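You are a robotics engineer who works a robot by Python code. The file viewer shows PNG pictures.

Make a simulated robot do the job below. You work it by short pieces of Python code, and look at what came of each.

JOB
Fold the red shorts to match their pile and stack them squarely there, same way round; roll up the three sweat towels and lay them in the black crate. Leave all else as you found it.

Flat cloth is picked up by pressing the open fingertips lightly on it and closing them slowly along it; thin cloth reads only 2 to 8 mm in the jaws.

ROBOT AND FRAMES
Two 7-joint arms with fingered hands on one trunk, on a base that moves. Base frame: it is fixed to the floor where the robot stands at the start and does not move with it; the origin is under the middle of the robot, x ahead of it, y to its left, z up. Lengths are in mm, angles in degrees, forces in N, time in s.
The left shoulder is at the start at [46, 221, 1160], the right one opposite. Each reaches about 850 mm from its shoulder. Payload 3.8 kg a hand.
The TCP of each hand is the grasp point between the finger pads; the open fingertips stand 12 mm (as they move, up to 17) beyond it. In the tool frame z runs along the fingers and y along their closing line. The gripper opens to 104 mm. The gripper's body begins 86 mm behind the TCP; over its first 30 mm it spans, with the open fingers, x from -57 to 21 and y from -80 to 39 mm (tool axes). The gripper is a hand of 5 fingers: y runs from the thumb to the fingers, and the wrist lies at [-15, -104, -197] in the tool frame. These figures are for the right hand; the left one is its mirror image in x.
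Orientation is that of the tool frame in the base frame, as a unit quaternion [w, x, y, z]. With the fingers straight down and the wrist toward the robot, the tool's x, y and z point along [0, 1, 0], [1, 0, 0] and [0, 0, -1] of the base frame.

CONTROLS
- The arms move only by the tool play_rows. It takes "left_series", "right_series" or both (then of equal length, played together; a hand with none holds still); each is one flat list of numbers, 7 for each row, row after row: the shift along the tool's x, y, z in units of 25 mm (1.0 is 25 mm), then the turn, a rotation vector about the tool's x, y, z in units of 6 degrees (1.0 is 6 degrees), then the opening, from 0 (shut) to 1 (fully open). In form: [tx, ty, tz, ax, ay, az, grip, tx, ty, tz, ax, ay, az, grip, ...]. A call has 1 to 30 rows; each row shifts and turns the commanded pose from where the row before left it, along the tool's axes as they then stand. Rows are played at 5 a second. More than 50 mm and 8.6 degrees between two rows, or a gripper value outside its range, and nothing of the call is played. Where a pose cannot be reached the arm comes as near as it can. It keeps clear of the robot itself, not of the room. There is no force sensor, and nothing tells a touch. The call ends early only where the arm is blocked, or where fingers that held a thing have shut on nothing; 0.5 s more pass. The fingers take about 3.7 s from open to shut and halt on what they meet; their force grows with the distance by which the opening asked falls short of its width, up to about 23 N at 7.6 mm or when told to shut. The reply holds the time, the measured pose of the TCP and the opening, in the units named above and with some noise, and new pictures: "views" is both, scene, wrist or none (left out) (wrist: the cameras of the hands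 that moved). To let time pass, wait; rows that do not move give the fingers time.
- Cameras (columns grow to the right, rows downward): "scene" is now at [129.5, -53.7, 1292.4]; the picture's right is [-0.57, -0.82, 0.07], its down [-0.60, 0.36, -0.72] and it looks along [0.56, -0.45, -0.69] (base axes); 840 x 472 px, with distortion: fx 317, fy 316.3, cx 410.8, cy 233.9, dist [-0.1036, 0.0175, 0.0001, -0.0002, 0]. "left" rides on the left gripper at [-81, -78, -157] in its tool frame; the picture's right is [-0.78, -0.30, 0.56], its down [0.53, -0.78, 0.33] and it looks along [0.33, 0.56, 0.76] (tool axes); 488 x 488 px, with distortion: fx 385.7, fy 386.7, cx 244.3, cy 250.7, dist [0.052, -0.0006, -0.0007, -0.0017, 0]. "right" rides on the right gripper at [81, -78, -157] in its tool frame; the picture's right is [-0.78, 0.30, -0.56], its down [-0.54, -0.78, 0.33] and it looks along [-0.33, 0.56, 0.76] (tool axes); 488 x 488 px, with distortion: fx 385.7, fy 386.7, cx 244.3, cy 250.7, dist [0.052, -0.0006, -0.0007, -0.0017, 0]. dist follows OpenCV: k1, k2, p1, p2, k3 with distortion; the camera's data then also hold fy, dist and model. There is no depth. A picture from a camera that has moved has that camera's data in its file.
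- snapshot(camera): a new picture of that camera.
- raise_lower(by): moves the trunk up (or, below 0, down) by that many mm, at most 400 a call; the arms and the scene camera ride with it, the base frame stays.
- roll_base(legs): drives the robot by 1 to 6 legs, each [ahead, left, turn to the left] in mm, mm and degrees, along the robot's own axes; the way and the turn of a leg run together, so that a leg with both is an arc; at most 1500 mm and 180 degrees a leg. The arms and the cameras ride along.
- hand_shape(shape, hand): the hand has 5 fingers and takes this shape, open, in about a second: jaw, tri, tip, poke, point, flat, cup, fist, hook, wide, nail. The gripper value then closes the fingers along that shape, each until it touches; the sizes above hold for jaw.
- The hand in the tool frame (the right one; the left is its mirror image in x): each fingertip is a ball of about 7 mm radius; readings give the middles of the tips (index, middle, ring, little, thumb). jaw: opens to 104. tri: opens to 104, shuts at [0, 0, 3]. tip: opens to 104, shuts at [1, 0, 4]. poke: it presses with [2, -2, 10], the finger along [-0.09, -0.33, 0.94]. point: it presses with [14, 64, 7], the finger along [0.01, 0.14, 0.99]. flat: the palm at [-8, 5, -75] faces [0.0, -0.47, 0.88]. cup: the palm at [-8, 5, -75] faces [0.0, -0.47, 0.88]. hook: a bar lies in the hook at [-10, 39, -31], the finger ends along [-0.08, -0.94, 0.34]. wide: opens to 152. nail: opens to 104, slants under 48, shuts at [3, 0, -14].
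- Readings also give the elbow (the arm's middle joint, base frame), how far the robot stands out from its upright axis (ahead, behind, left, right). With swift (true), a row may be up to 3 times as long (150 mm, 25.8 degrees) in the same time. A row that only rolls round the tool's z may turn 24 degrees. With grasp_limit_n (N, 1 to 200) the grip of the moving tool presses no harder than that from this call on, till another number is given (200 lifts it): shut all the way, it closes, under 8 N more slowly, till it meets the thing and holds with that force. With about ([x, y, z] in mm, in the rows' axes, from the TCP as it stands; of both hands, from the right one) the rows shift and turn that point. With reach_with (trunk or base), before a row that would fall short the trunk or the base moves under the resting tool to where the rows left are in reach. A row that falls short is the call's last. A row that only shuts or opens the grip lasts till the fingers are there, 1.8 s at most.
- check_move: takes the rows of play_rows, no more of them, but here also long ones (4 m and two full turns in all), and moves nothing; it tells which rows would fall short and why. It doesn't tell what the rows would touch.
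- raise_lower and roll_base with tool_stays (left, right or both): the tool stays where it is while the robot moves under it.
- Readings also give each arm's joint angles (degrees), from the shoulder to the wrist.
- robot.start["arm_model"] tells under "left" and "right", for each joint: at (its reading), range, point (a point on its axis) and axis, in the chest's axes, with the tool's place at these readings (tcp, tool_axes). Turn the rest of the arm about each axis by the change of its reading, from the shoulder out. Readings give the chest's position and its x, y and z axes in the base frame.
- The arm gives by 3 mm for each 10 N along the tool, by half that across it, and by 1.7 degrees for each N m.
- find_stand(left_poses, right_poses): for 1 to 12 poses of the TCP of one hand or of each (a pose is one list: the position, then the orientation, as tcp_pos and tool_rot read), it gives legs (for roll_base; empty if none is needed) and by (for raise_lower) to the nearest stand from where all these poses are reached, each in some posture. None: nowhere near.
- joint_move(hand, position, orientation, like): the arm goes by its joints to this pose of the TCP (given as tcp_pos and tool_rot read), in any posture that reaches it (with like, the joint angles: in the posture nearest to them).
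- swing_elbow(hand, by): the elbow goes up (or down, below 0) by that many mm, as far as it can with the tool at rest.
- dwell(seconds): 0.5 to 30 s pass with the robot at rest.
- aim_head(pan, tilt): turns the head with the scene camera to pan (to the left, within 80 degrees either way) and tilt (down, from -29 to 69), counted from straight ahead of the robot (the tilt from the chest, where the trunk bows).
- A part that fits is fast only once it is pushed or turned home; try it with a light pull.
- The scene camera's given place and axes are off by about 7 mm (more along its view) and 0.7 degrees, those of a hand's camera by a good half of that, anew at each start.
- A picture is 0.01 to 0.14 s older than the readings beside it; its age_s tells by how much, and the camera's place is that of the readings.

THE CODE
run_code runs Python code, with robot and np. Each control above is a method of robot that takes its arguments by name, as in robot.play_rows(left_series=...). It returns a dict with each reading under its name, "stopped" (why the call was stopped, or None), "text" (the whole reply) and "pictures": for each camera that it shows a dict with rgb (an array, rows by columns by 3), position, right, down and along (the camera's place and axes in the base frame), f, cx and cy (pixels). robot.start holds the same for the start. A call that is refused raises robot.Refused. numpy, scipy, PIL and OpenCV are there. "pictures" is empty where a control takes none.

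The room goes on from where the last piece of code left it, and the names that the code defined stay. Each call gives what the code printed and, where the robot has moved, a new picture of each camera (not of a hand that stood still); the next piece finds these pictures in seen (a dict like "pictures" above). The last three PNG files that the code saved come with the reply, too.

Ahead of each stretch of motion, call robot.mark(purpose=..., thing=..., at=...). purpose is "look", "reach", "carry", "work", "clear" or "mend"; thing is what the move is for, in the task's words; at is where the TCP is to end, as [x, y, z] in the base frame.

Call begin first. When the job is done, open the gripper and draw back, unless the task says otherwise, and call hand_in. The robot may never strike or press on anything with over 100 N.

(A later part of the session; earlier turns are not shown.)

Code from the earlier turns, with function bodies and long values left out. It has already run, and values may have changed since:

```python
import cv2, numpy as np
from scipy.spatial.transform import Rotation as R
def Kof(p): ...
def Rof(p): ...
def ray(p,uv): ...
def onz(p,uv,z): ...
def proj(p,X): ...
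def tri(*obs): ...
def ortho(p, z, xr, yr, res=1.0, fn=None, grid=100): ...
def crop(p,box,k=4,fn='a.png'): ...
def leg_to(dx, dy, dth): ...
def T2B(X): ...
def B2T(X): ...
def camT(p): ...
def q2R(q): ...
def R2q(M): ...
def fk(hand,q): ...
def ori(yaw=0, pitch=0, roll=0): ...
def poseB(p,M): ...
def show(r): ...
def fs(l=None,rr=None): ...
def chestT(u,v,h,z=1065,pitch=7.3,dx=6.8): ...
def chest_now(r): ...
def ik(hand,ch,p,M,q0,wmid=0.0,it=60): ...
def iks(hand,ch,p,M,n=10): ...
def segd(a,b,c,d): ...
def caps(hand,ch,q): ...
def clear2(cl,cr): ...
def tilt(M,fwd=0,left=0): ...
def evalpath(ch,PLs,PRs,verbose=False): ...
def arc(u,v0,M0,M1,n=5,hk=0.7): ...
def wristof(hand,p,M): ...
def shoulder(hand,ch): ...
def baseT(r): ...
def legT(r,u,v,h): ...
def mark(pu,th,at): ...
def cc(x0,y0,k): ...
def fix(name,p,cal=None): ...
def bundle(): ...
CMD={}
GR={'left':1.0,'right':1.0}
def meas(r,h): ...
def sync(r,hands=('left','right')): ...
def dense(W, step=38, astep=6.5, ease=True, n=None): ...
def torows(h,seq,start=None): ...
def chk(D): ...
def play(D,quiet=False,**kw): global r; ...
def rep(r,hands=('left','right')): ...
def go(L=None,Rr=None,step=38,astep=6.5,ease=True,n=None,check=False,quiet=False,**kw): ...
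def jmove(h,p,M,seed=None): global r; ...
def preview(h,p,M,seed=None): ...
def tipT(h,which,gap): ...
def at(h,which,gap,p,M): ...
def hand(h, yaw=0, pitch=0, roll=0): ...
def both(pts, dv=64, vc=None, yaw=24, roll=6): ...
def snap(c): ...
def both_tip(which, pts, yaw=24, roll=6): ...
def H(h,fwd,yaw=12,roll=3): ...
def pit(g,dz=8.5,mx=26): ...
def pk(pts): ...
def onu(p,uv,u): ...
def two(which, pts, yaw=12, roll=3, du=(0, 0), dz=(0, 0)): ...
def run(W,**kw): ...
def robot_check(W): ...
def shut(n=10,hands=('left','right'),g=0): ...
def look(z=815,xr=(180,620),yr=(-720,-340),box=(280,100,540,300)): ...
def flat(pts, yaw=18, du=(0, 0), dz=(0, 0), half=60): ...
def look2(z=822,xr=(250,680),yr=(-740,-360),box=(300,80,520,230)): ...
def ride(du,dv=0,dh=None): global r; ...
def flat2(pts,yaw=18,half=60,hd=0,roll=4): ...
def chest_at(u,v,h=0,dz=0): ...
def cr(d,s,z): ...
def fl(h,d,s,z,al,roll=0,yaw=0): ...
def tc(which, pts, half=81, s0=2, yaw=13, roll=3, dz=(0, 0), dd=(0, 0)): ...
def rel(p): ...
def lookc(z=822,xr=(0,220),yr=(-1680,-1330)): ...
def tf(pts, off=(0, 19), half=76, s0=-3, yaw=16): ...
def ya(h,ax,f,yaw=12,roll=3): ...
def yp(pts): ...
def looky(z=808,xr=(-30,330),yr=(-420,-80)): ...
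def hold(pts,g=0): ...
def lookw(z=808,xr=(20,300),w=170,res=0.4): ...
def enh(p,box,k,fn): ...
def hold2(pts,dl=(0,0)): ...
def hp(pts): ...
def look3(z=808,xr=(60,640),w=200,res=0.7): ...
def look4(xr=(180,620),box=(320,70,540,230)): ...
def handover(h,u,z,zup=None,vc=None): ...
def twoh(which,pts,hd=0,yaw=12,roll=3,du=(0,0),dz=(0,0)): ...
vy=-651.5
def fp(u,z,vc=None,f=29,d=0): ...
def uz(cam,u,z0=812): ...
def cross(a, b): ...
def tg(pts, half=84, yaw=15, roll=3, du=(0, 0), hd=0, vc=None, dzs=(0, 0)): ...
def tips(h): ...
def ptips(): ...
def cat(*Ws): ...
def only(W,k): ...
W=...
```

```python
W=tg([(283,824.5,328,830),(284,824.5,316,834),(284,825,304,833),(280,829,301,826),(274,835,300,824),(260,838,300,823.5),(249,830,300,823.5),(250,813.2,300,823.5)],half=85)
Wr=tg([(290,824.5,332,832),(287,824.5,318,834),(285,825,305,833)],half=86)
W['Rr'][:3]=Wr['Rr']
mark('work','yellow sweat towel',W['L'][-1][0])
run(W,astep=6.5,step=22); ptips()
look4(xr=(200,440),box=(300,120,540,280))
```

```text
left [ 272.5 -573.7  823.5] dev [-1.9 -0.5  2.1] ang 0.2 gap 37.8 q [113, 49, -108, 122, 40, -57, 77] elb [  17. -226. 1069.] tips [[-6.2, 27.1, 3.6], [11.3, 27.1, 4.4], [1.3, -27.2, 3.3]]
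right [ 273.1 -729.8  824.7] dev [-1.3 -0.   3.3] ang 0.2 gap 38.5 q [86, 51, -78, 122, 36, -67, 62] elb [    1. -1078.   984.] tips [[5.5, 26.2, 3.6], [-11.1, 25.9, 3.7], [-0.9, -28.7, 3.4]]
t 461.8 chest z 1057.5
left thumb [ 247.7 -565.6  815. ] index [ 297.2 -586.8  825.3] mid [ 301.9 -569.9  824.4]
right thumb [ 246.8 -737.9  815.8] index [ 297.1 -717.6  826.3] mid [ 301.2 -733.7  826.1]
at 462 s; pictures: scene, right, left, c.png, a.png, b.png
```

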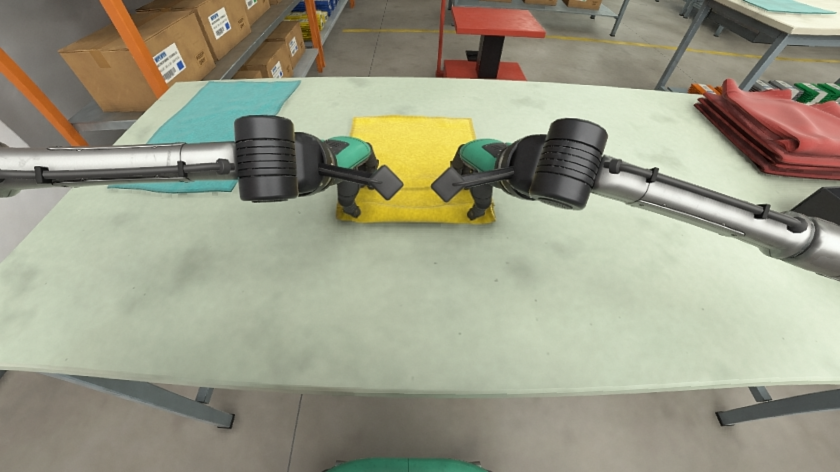

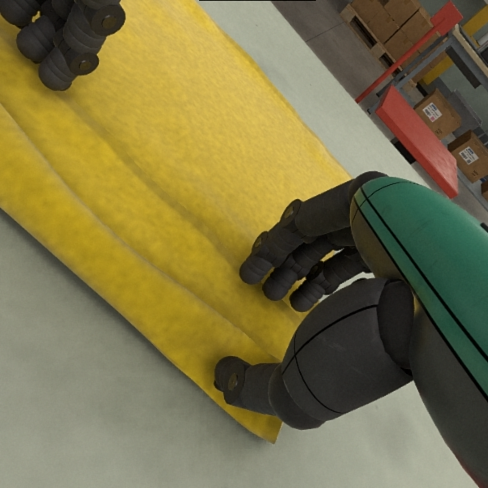

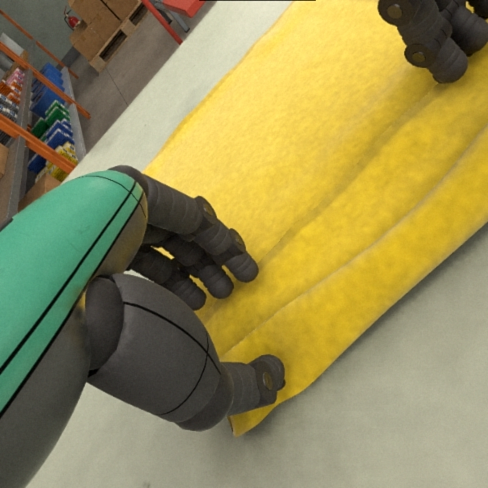

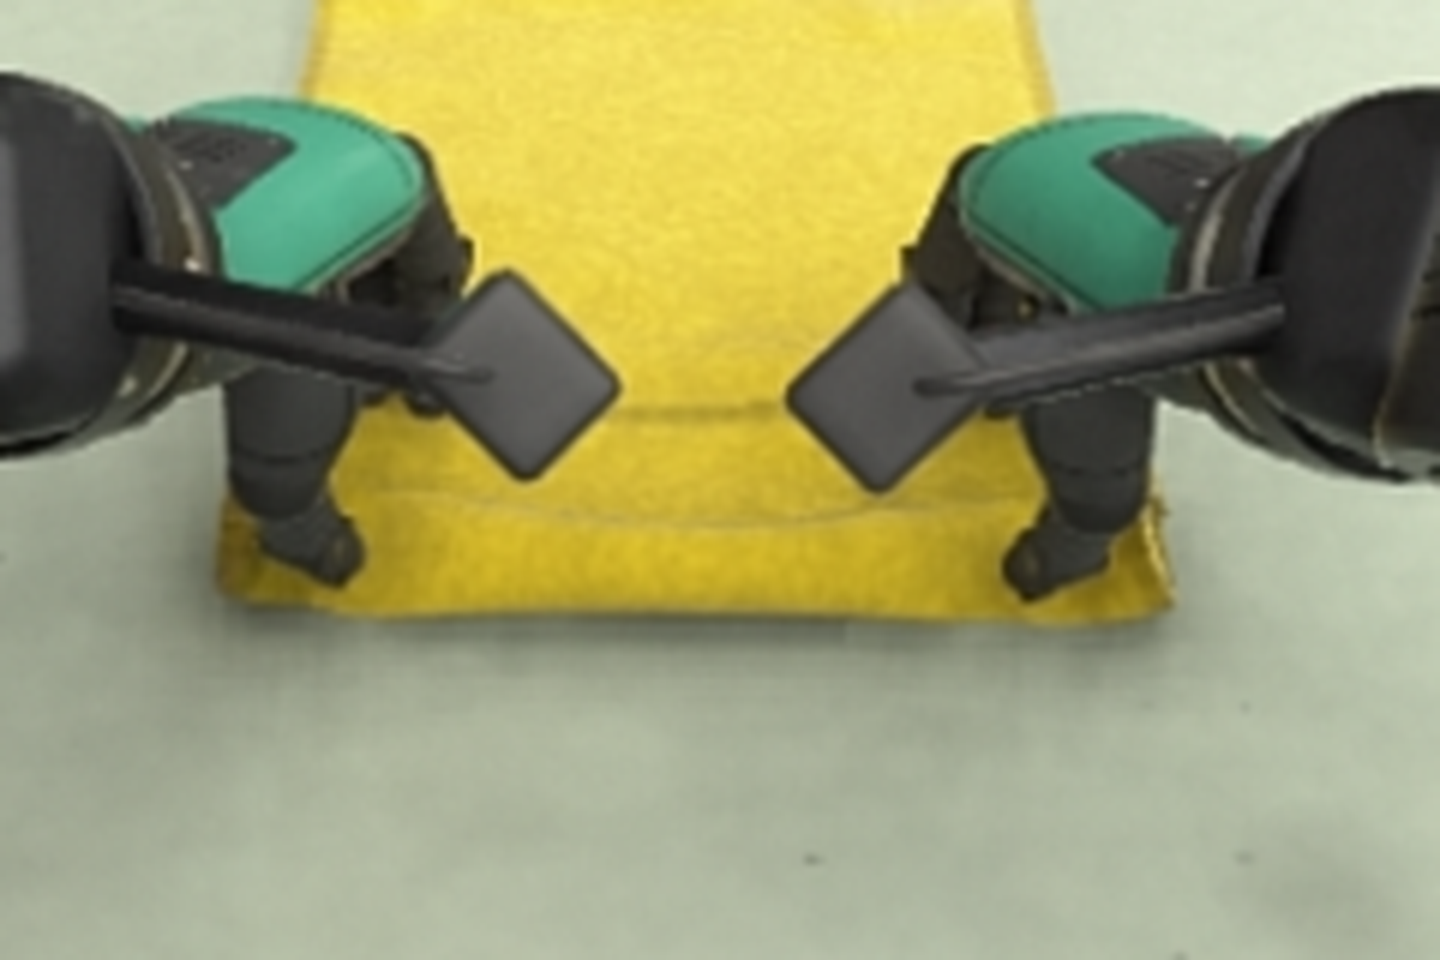

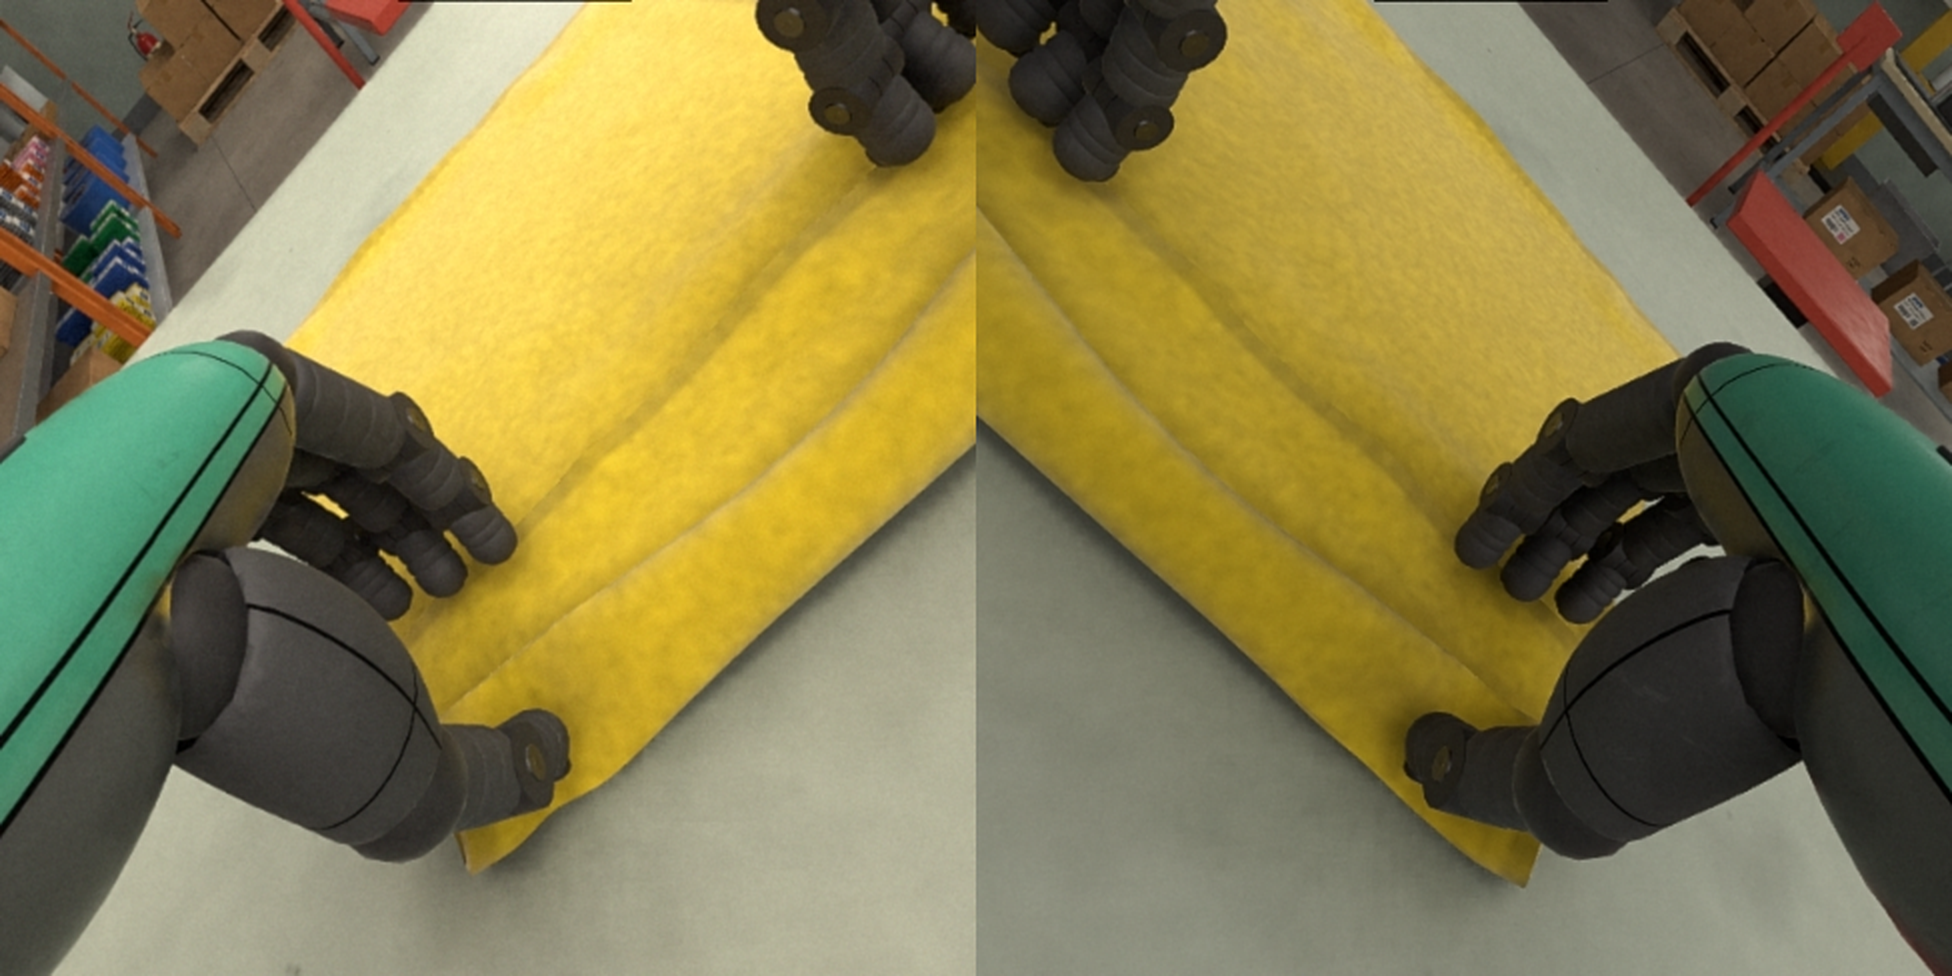

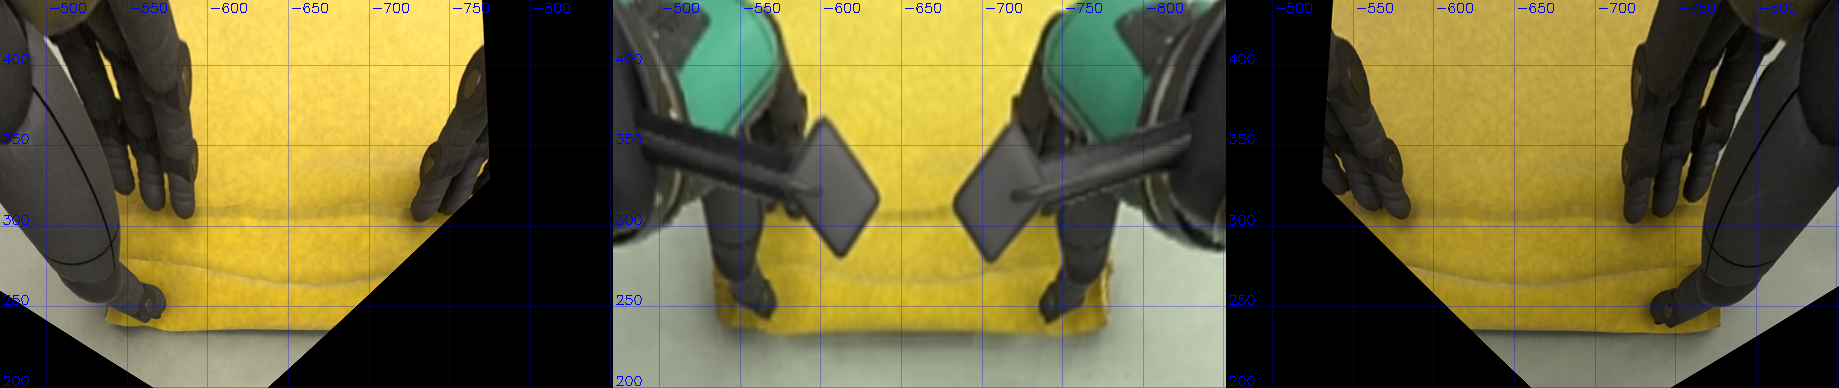

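```python
def flat1(h,pts,yaw=18,hd=0):
    # pts: (u, v, z, pitch, roll) of the middle fingertip
    sg=1 if h=='left' else -1; out=[]
    for u,v,z,f,ro in pts:
        M=R.from_euler('z',hd-sg*yaw,degrees=True).as_matrix()@R.from_euler('x',-sg*ro,degrees=True).as_matrix()@ori(0,f)
        out.append((np.array([u,v,z])-M@np.array([11.*sg,106,-18.5]),M,104))
    return {('L' if h=='left' else 'Rr'):out}
WR=tg([(244,836,299,838),(226,842,294,838),(214,830,290,828)],half=70)
pL=flat1('left',[(262,vy+78,912,20,0)])['L'][0]
p0,M0=CMD['left']
WL=[(p0+[-3,0,22],M0,44),((p0+pL[0])/2+[0,0,18],pL[1],52),(pL[0],pL[1],60)]
print(pL[0])
mark('mend','yellow sweat towel',pL[0])
run(dict(L=WL,Rr=WR['Rr']),quiet=True)
r=robot.hand_shape(shape='flat',hand='left'); GR['left']=1.0
look4(xr=(180,560),box=(300,100,540,260)); ptips()
```

```text
[ 169.9 -555.1  858.4]
NOT PLAYED: left hand would fall short: row 6, 7 (row 6: joint 4 at its end (1 is at the shoulder); short by 9.0 mm and 0.0 degrees; the last pose is in reach with the trunk moved by 50.0 mm; with reach_with the robot looks for a place from which the rows are in reach)
left fingertips at the last pose, as now bent (base frame): [[757.0, -685.0, 864.0], [755.0, -668.0, 864.0], [752.0, -652.0, 867.0], [749.0, -636.0, 879.0], [705.0, -683.0, 846.0]]
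right fingertips at the last pose, as now bent (base frame): [[883.0, -771.0, 828.0], [894.0, -785.0, 827.0], [905.0, -797.0, 830.0], [917.0, -808.0, 841.0], [845.0, -810.0, 830.0]]
left thumb [ 303.7 -628.7  876.5] index [ 354.5 -607.1  860.3] mid [ 371.2 -588.9  856.3]
right thumb [ 247.4 -737.1  816.6] index [ 297.7 -718.   825.8] mid [ 301.8 -734.1  825.6]
at 463 s; pictures: scene, left, c.png, a.png, b.png
```

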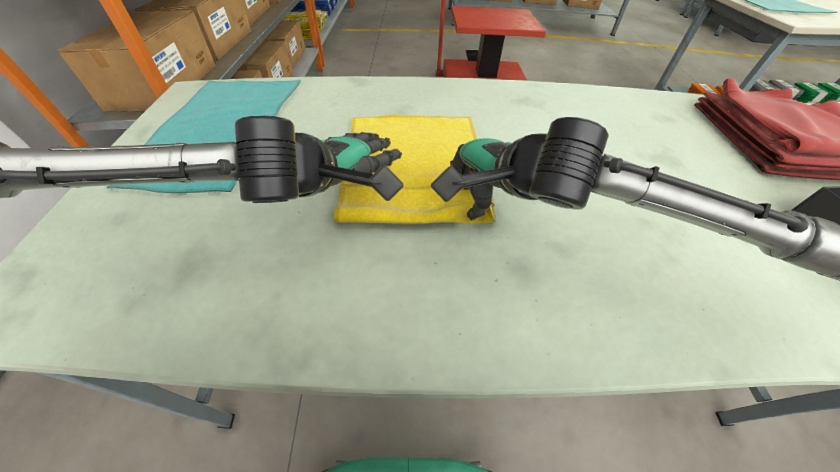

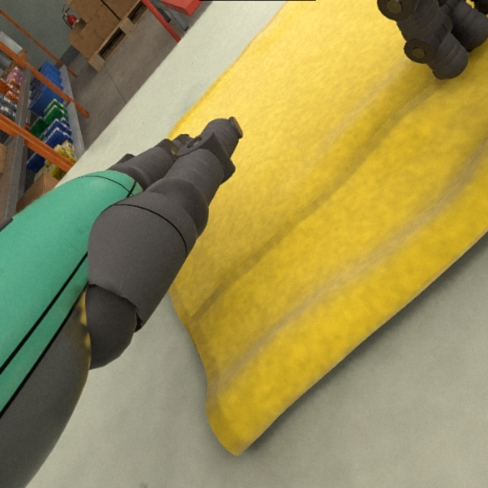

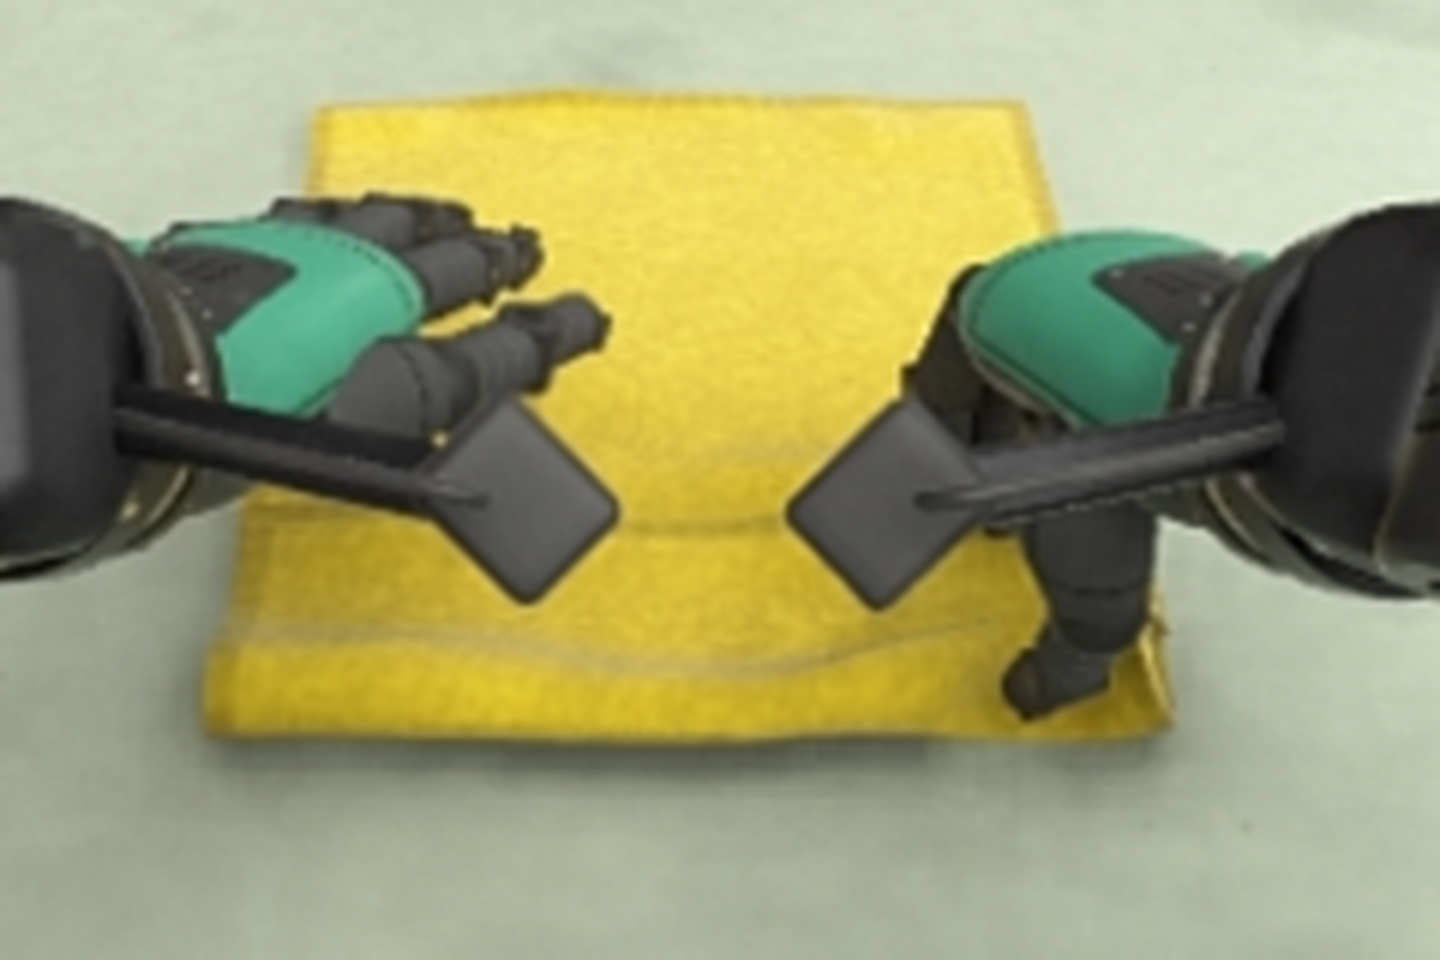

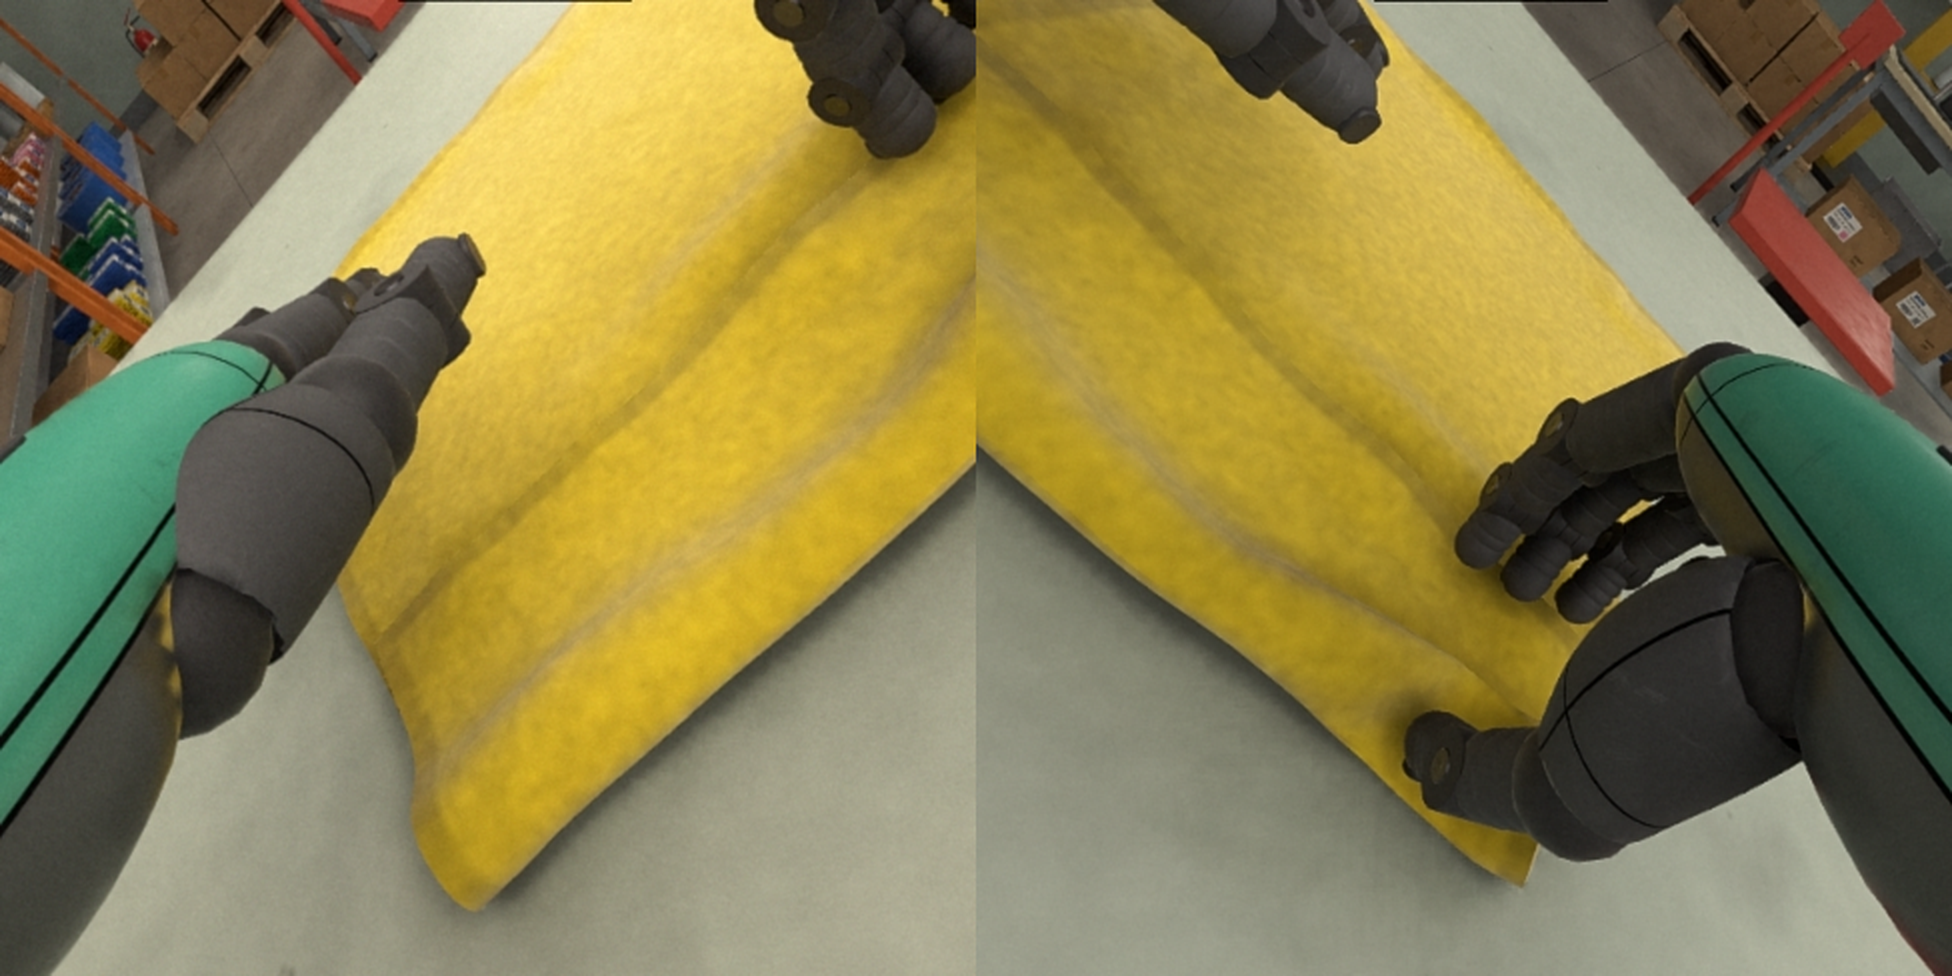

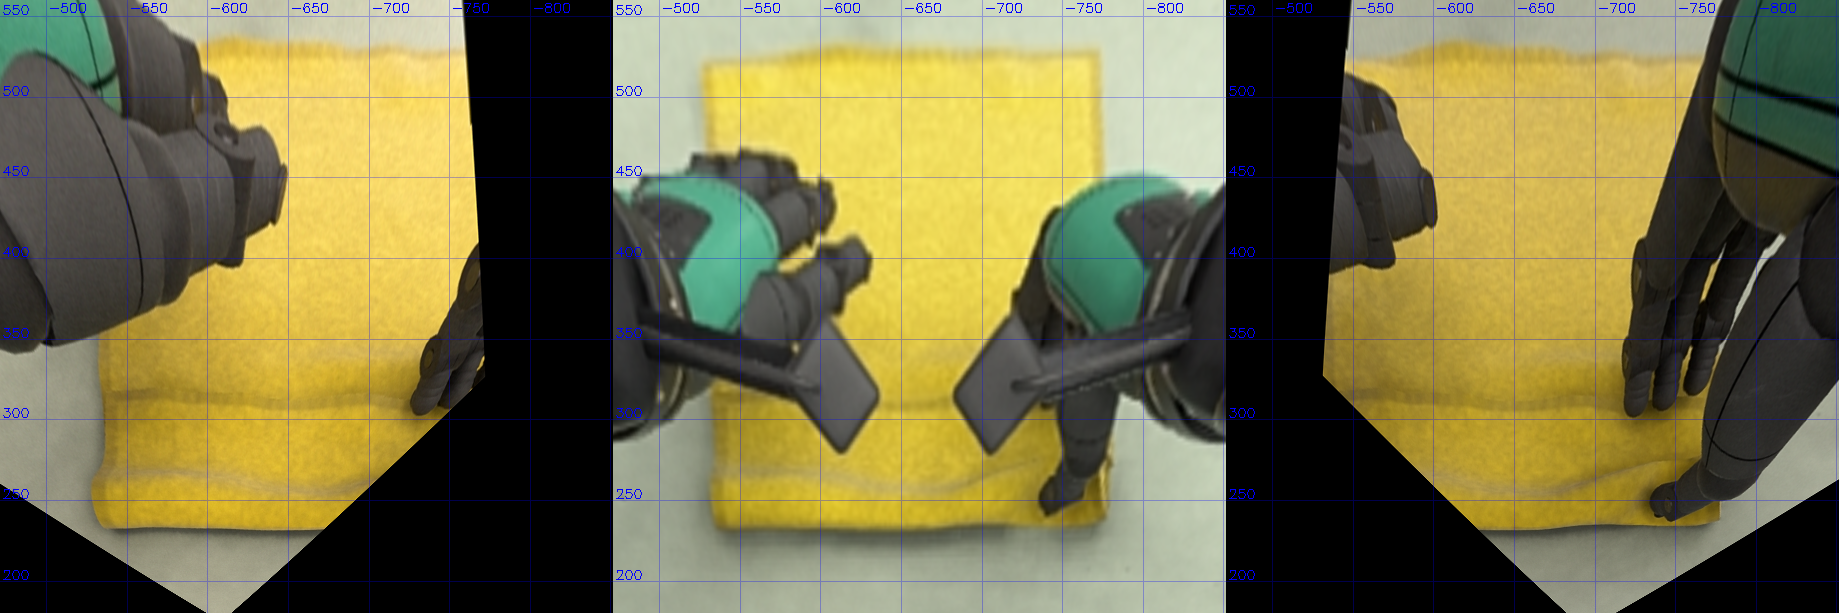

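```python
Lraw=snap('left'); Lp=fix('left',Lraw)
def onv(p,uv,v):
    d=ray(p,uv)[0]; o=np.array(p['position'],float); return o+d*((v-o[1])/d[1])
for v in (-532,-535):
    print([onv(Lp,(x/2,y/2),v)[[0,2]].round(1).tolist() for x,y in [(475,908),(445,888),(420,850),(413,810),(413,770),(405,720),(385,660),(372,640),(345,595)]])
crop(Lraw,(150,270,330,470),6,'a.png')
Rraw=snap('right'); crop(Rraw,(150,270,330,470),6,'b.png')
```

```text
[[237.1, 805.2], [240.5, 813.9], [249.2, 818.2], [260.7, 815.3], [274.7, 808.8], [294.2, 803.2], [320.1, 800.9], [328.0, 803.6], [347.7, 808.8]]
[[234.3, 810.2], [237.6, 818.7], [246.0, 822.8], [257.1, 820.0], [270.7, 813.7], [289.6, 808.3], [314.6, 806.1], [322.3, 808.7], [341.3, 813.7]]
at 463 s; pictures: a.png, b.png
```

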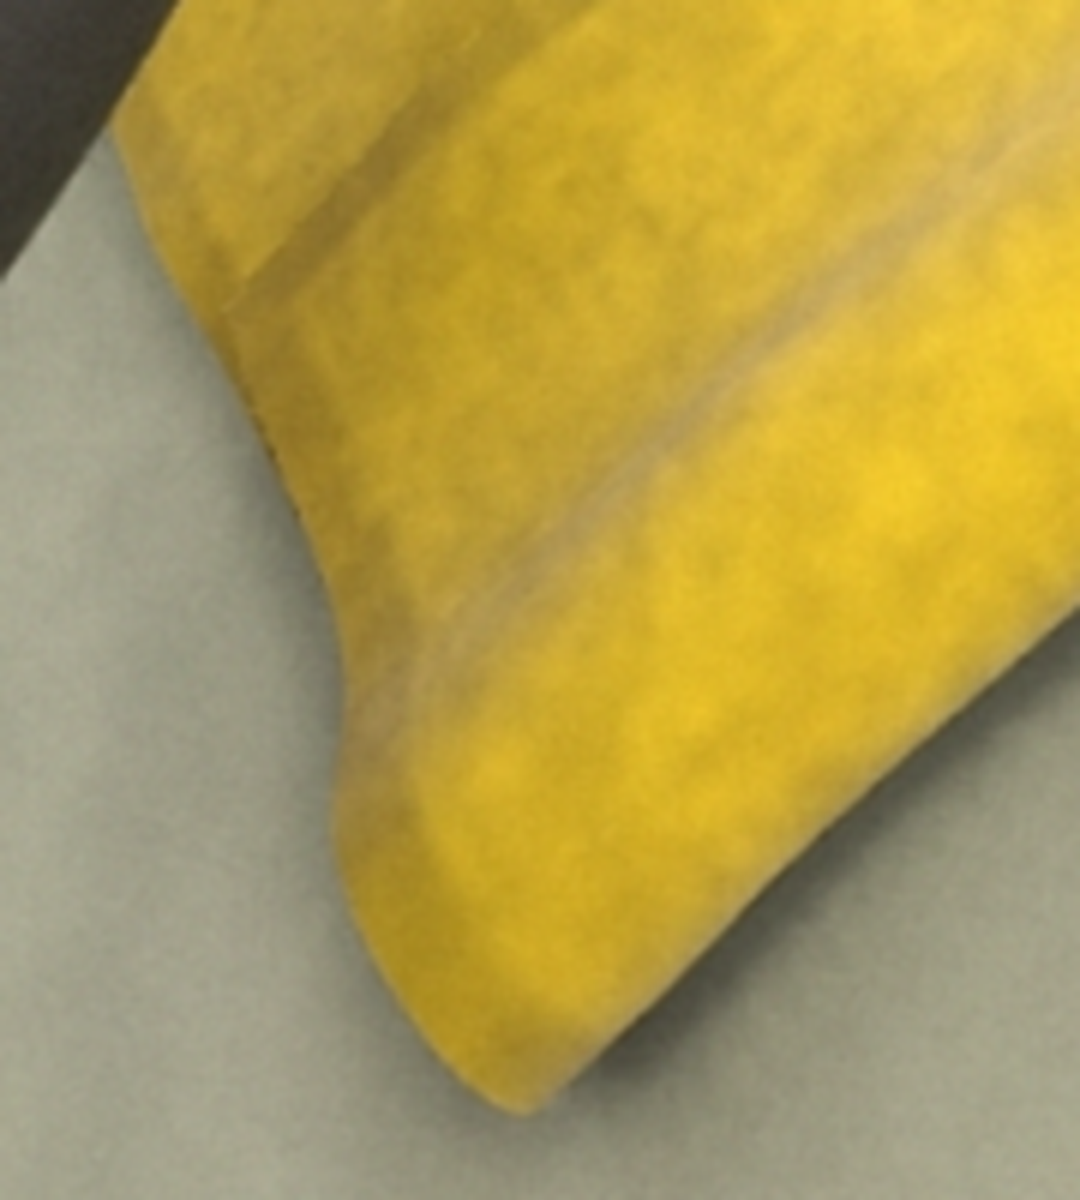

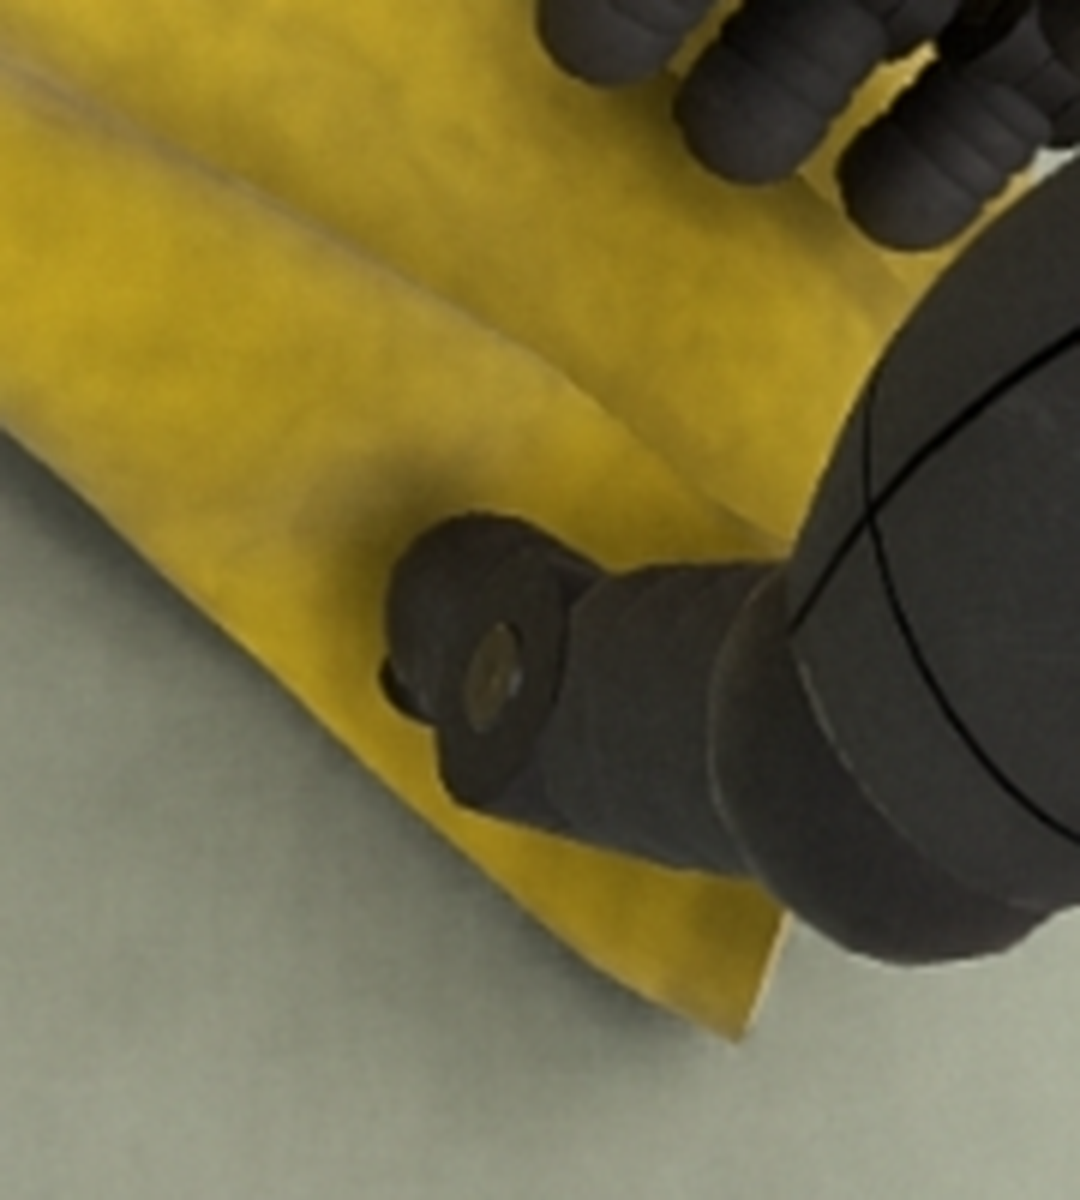

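```python
WR=cat(tg([(244,837,299,839)],half=85),tg([(224,843,292,838)],half=76),tg([(215,828,287,826),(218,813,285,816.5)],half=68))
WL=flat1('left',[(350,vy+68,872,16,2),(305,vy+70,868,23,2),(272,vy+72,858,28,2),(264,vy+72,850,29,2)])
mark('mend','yellow sweat towel',WR['Rr'][-1][0])
ok=run(dict(L=WL['L'],Rr=WR['Rr']),quiet=True)
if ok:
    W=only(tg([(226,812.8,285,816.5),(237,815.5,285,816.5),(248,822,285,816.5),(259,828,286,816.8),(270,830,300,821),(281,827.5,322,823),(289,822.5,336,824)],half=68),'Rr')
    mark('work','yellow sweat towel',W['Rr'][-1][0])
    run(W,astep=5,step=18)
ptips()
look4(xr=(200,440),box=(300,120,540,280))
```

```text
right [ 312.  -713.7  826.8] dev [-0.4 -0.4  0.5] ang 0.1 gap 33.8 q [89, 42, -76, 106, 51, -69, 52] elb [   35. -1042.   990.] tips [[5.7, 24.7, 3.6], [-11.6, 24.1, 4.2], [0.4, -25.0, 2.7]]
t 468.5 chest z 1058.5
left thumb [ 194.  -611.   852.4] index [ 245.2 -597.7  851.9] mid [ 262.9 -580.9  850.6]
right thumb [ 287.8 -719.6  823.3] index [ 334.5 -701.7  824.2] mid [ 338.4 -718.5  822.9]
at 468 s; pictures: scene, right, left, c.png, a.png, b.png
```

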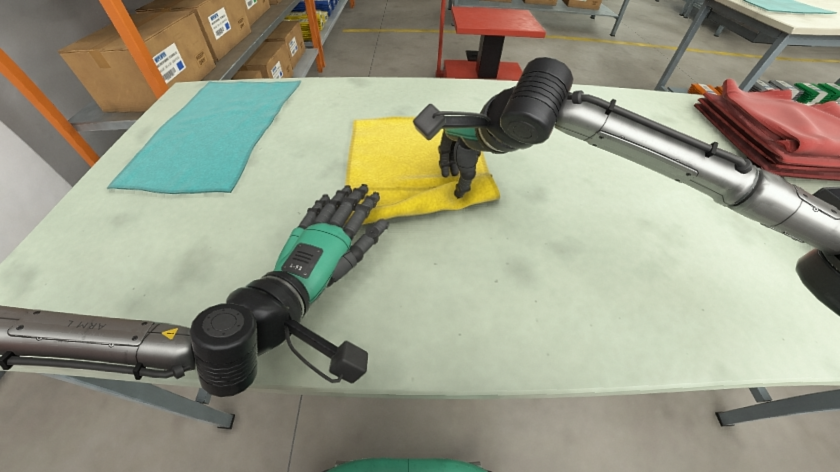

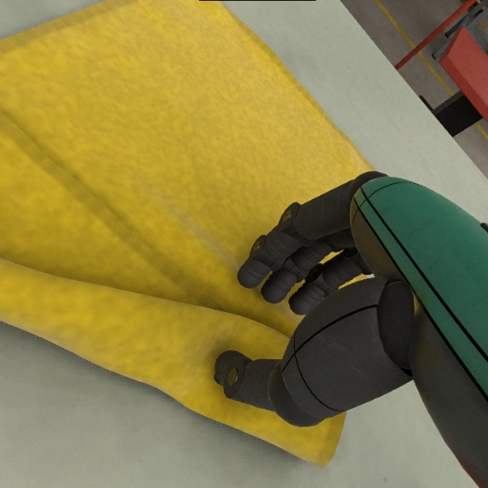

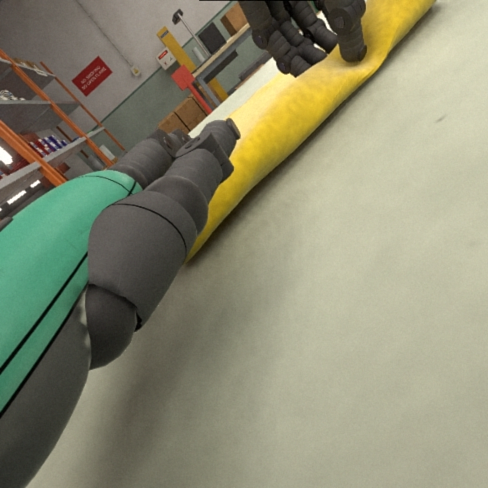

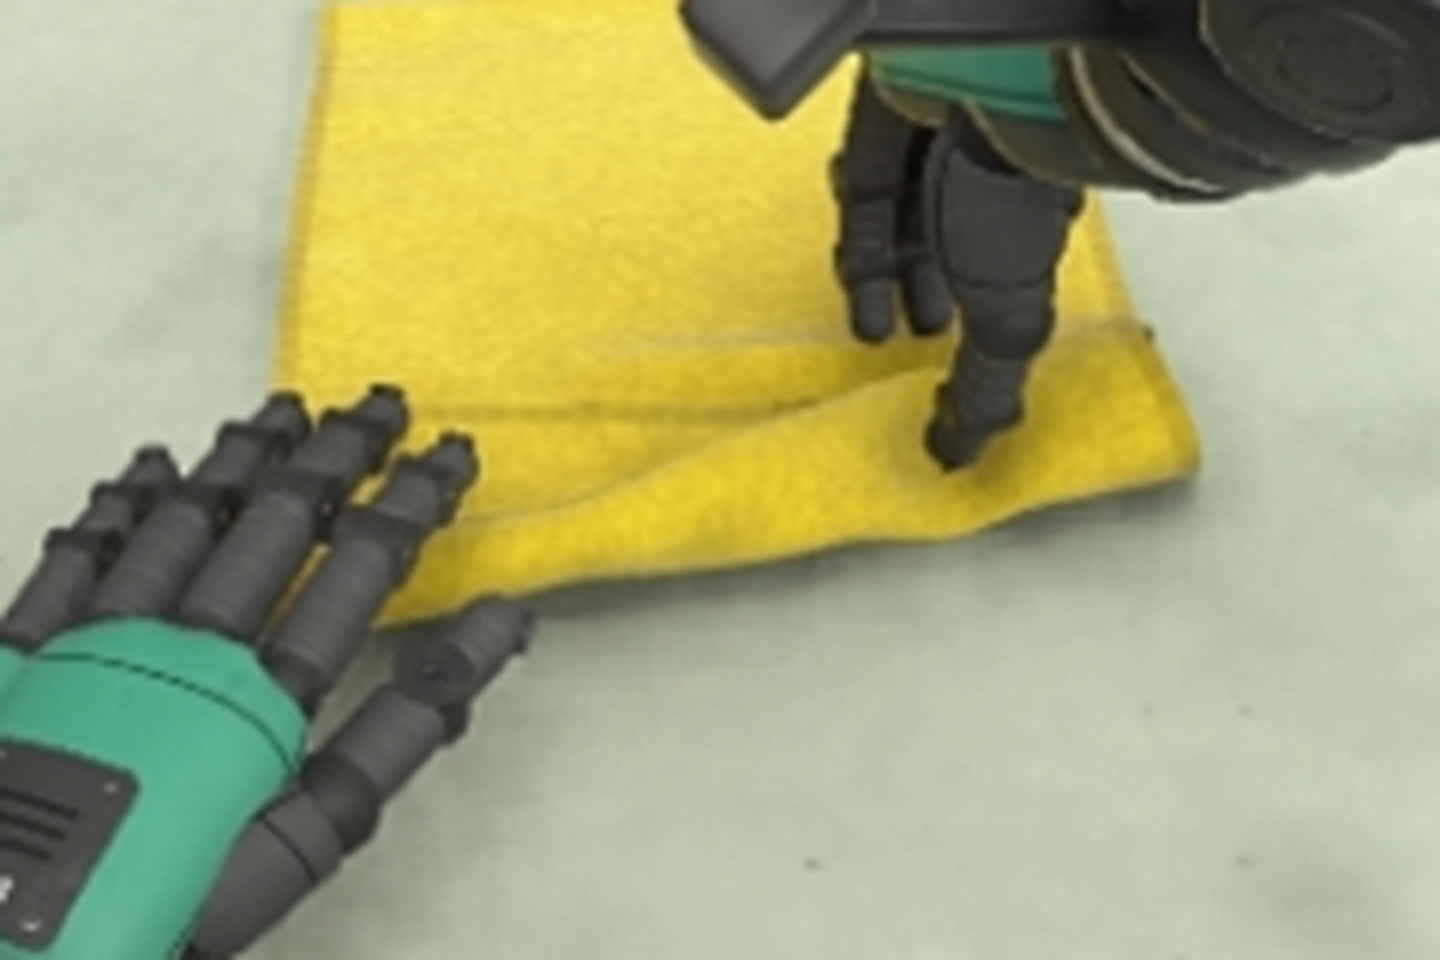

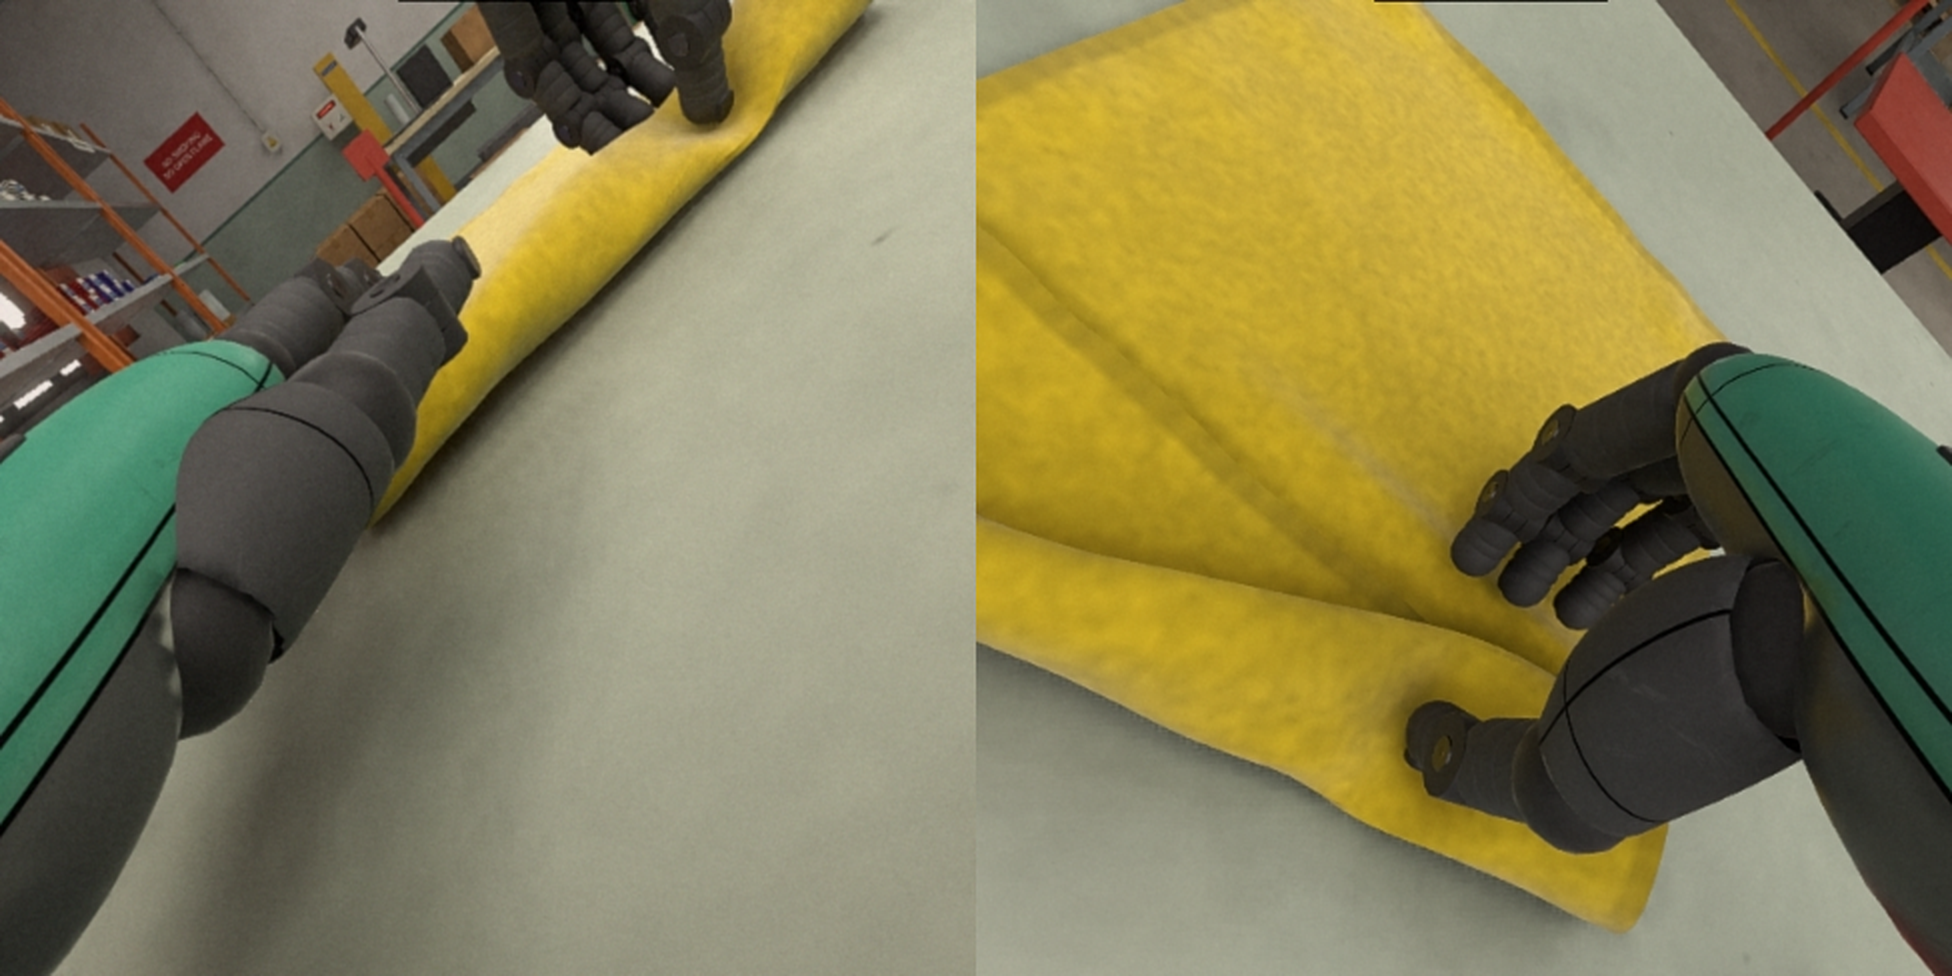

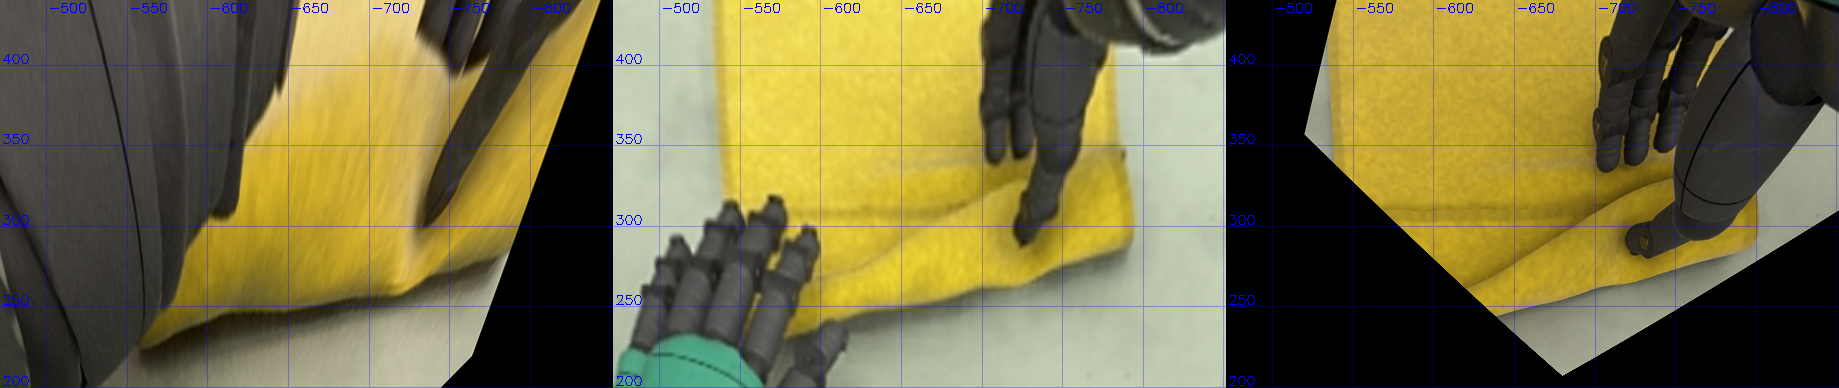

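```python
W=flat1('left',[(262,vy+64,834,29,2),(262,vy+62,823,29,2),(290,vy+62,824,29,2),(322,vy+62,826,29,2)])
run(W,step=14); ptips()
look4(xr=(200,440),box=(300,120,540,280))
```

```text
left [ 237.9 -575.7  758.1] dev [-0.4  0.6 -0.8] ang 0.3 gap 96.1 q [96, 55, -114, 130, -9, -57, 101] elb [  -9. -205. 1005.] tips [[-11.4, 96.6, -25.5], [10.0, 106.5, -19.3], [-39.7, 57.3, -46.8]]
t 470.3 chest z 1058.5
left thumb [ 252.6 -619.9  828. ] index [ 303.9 -606.6  827.4] mid [ 321.5 -589.8  826.1]
right thumb [ 287.9 -719.3  823.7] index [ 334.5 -701.4  824.5] mid [ 338.4 -718.2  823.1]
at 470 s; pictures: scene, left, c.png, a.png, b.png
```

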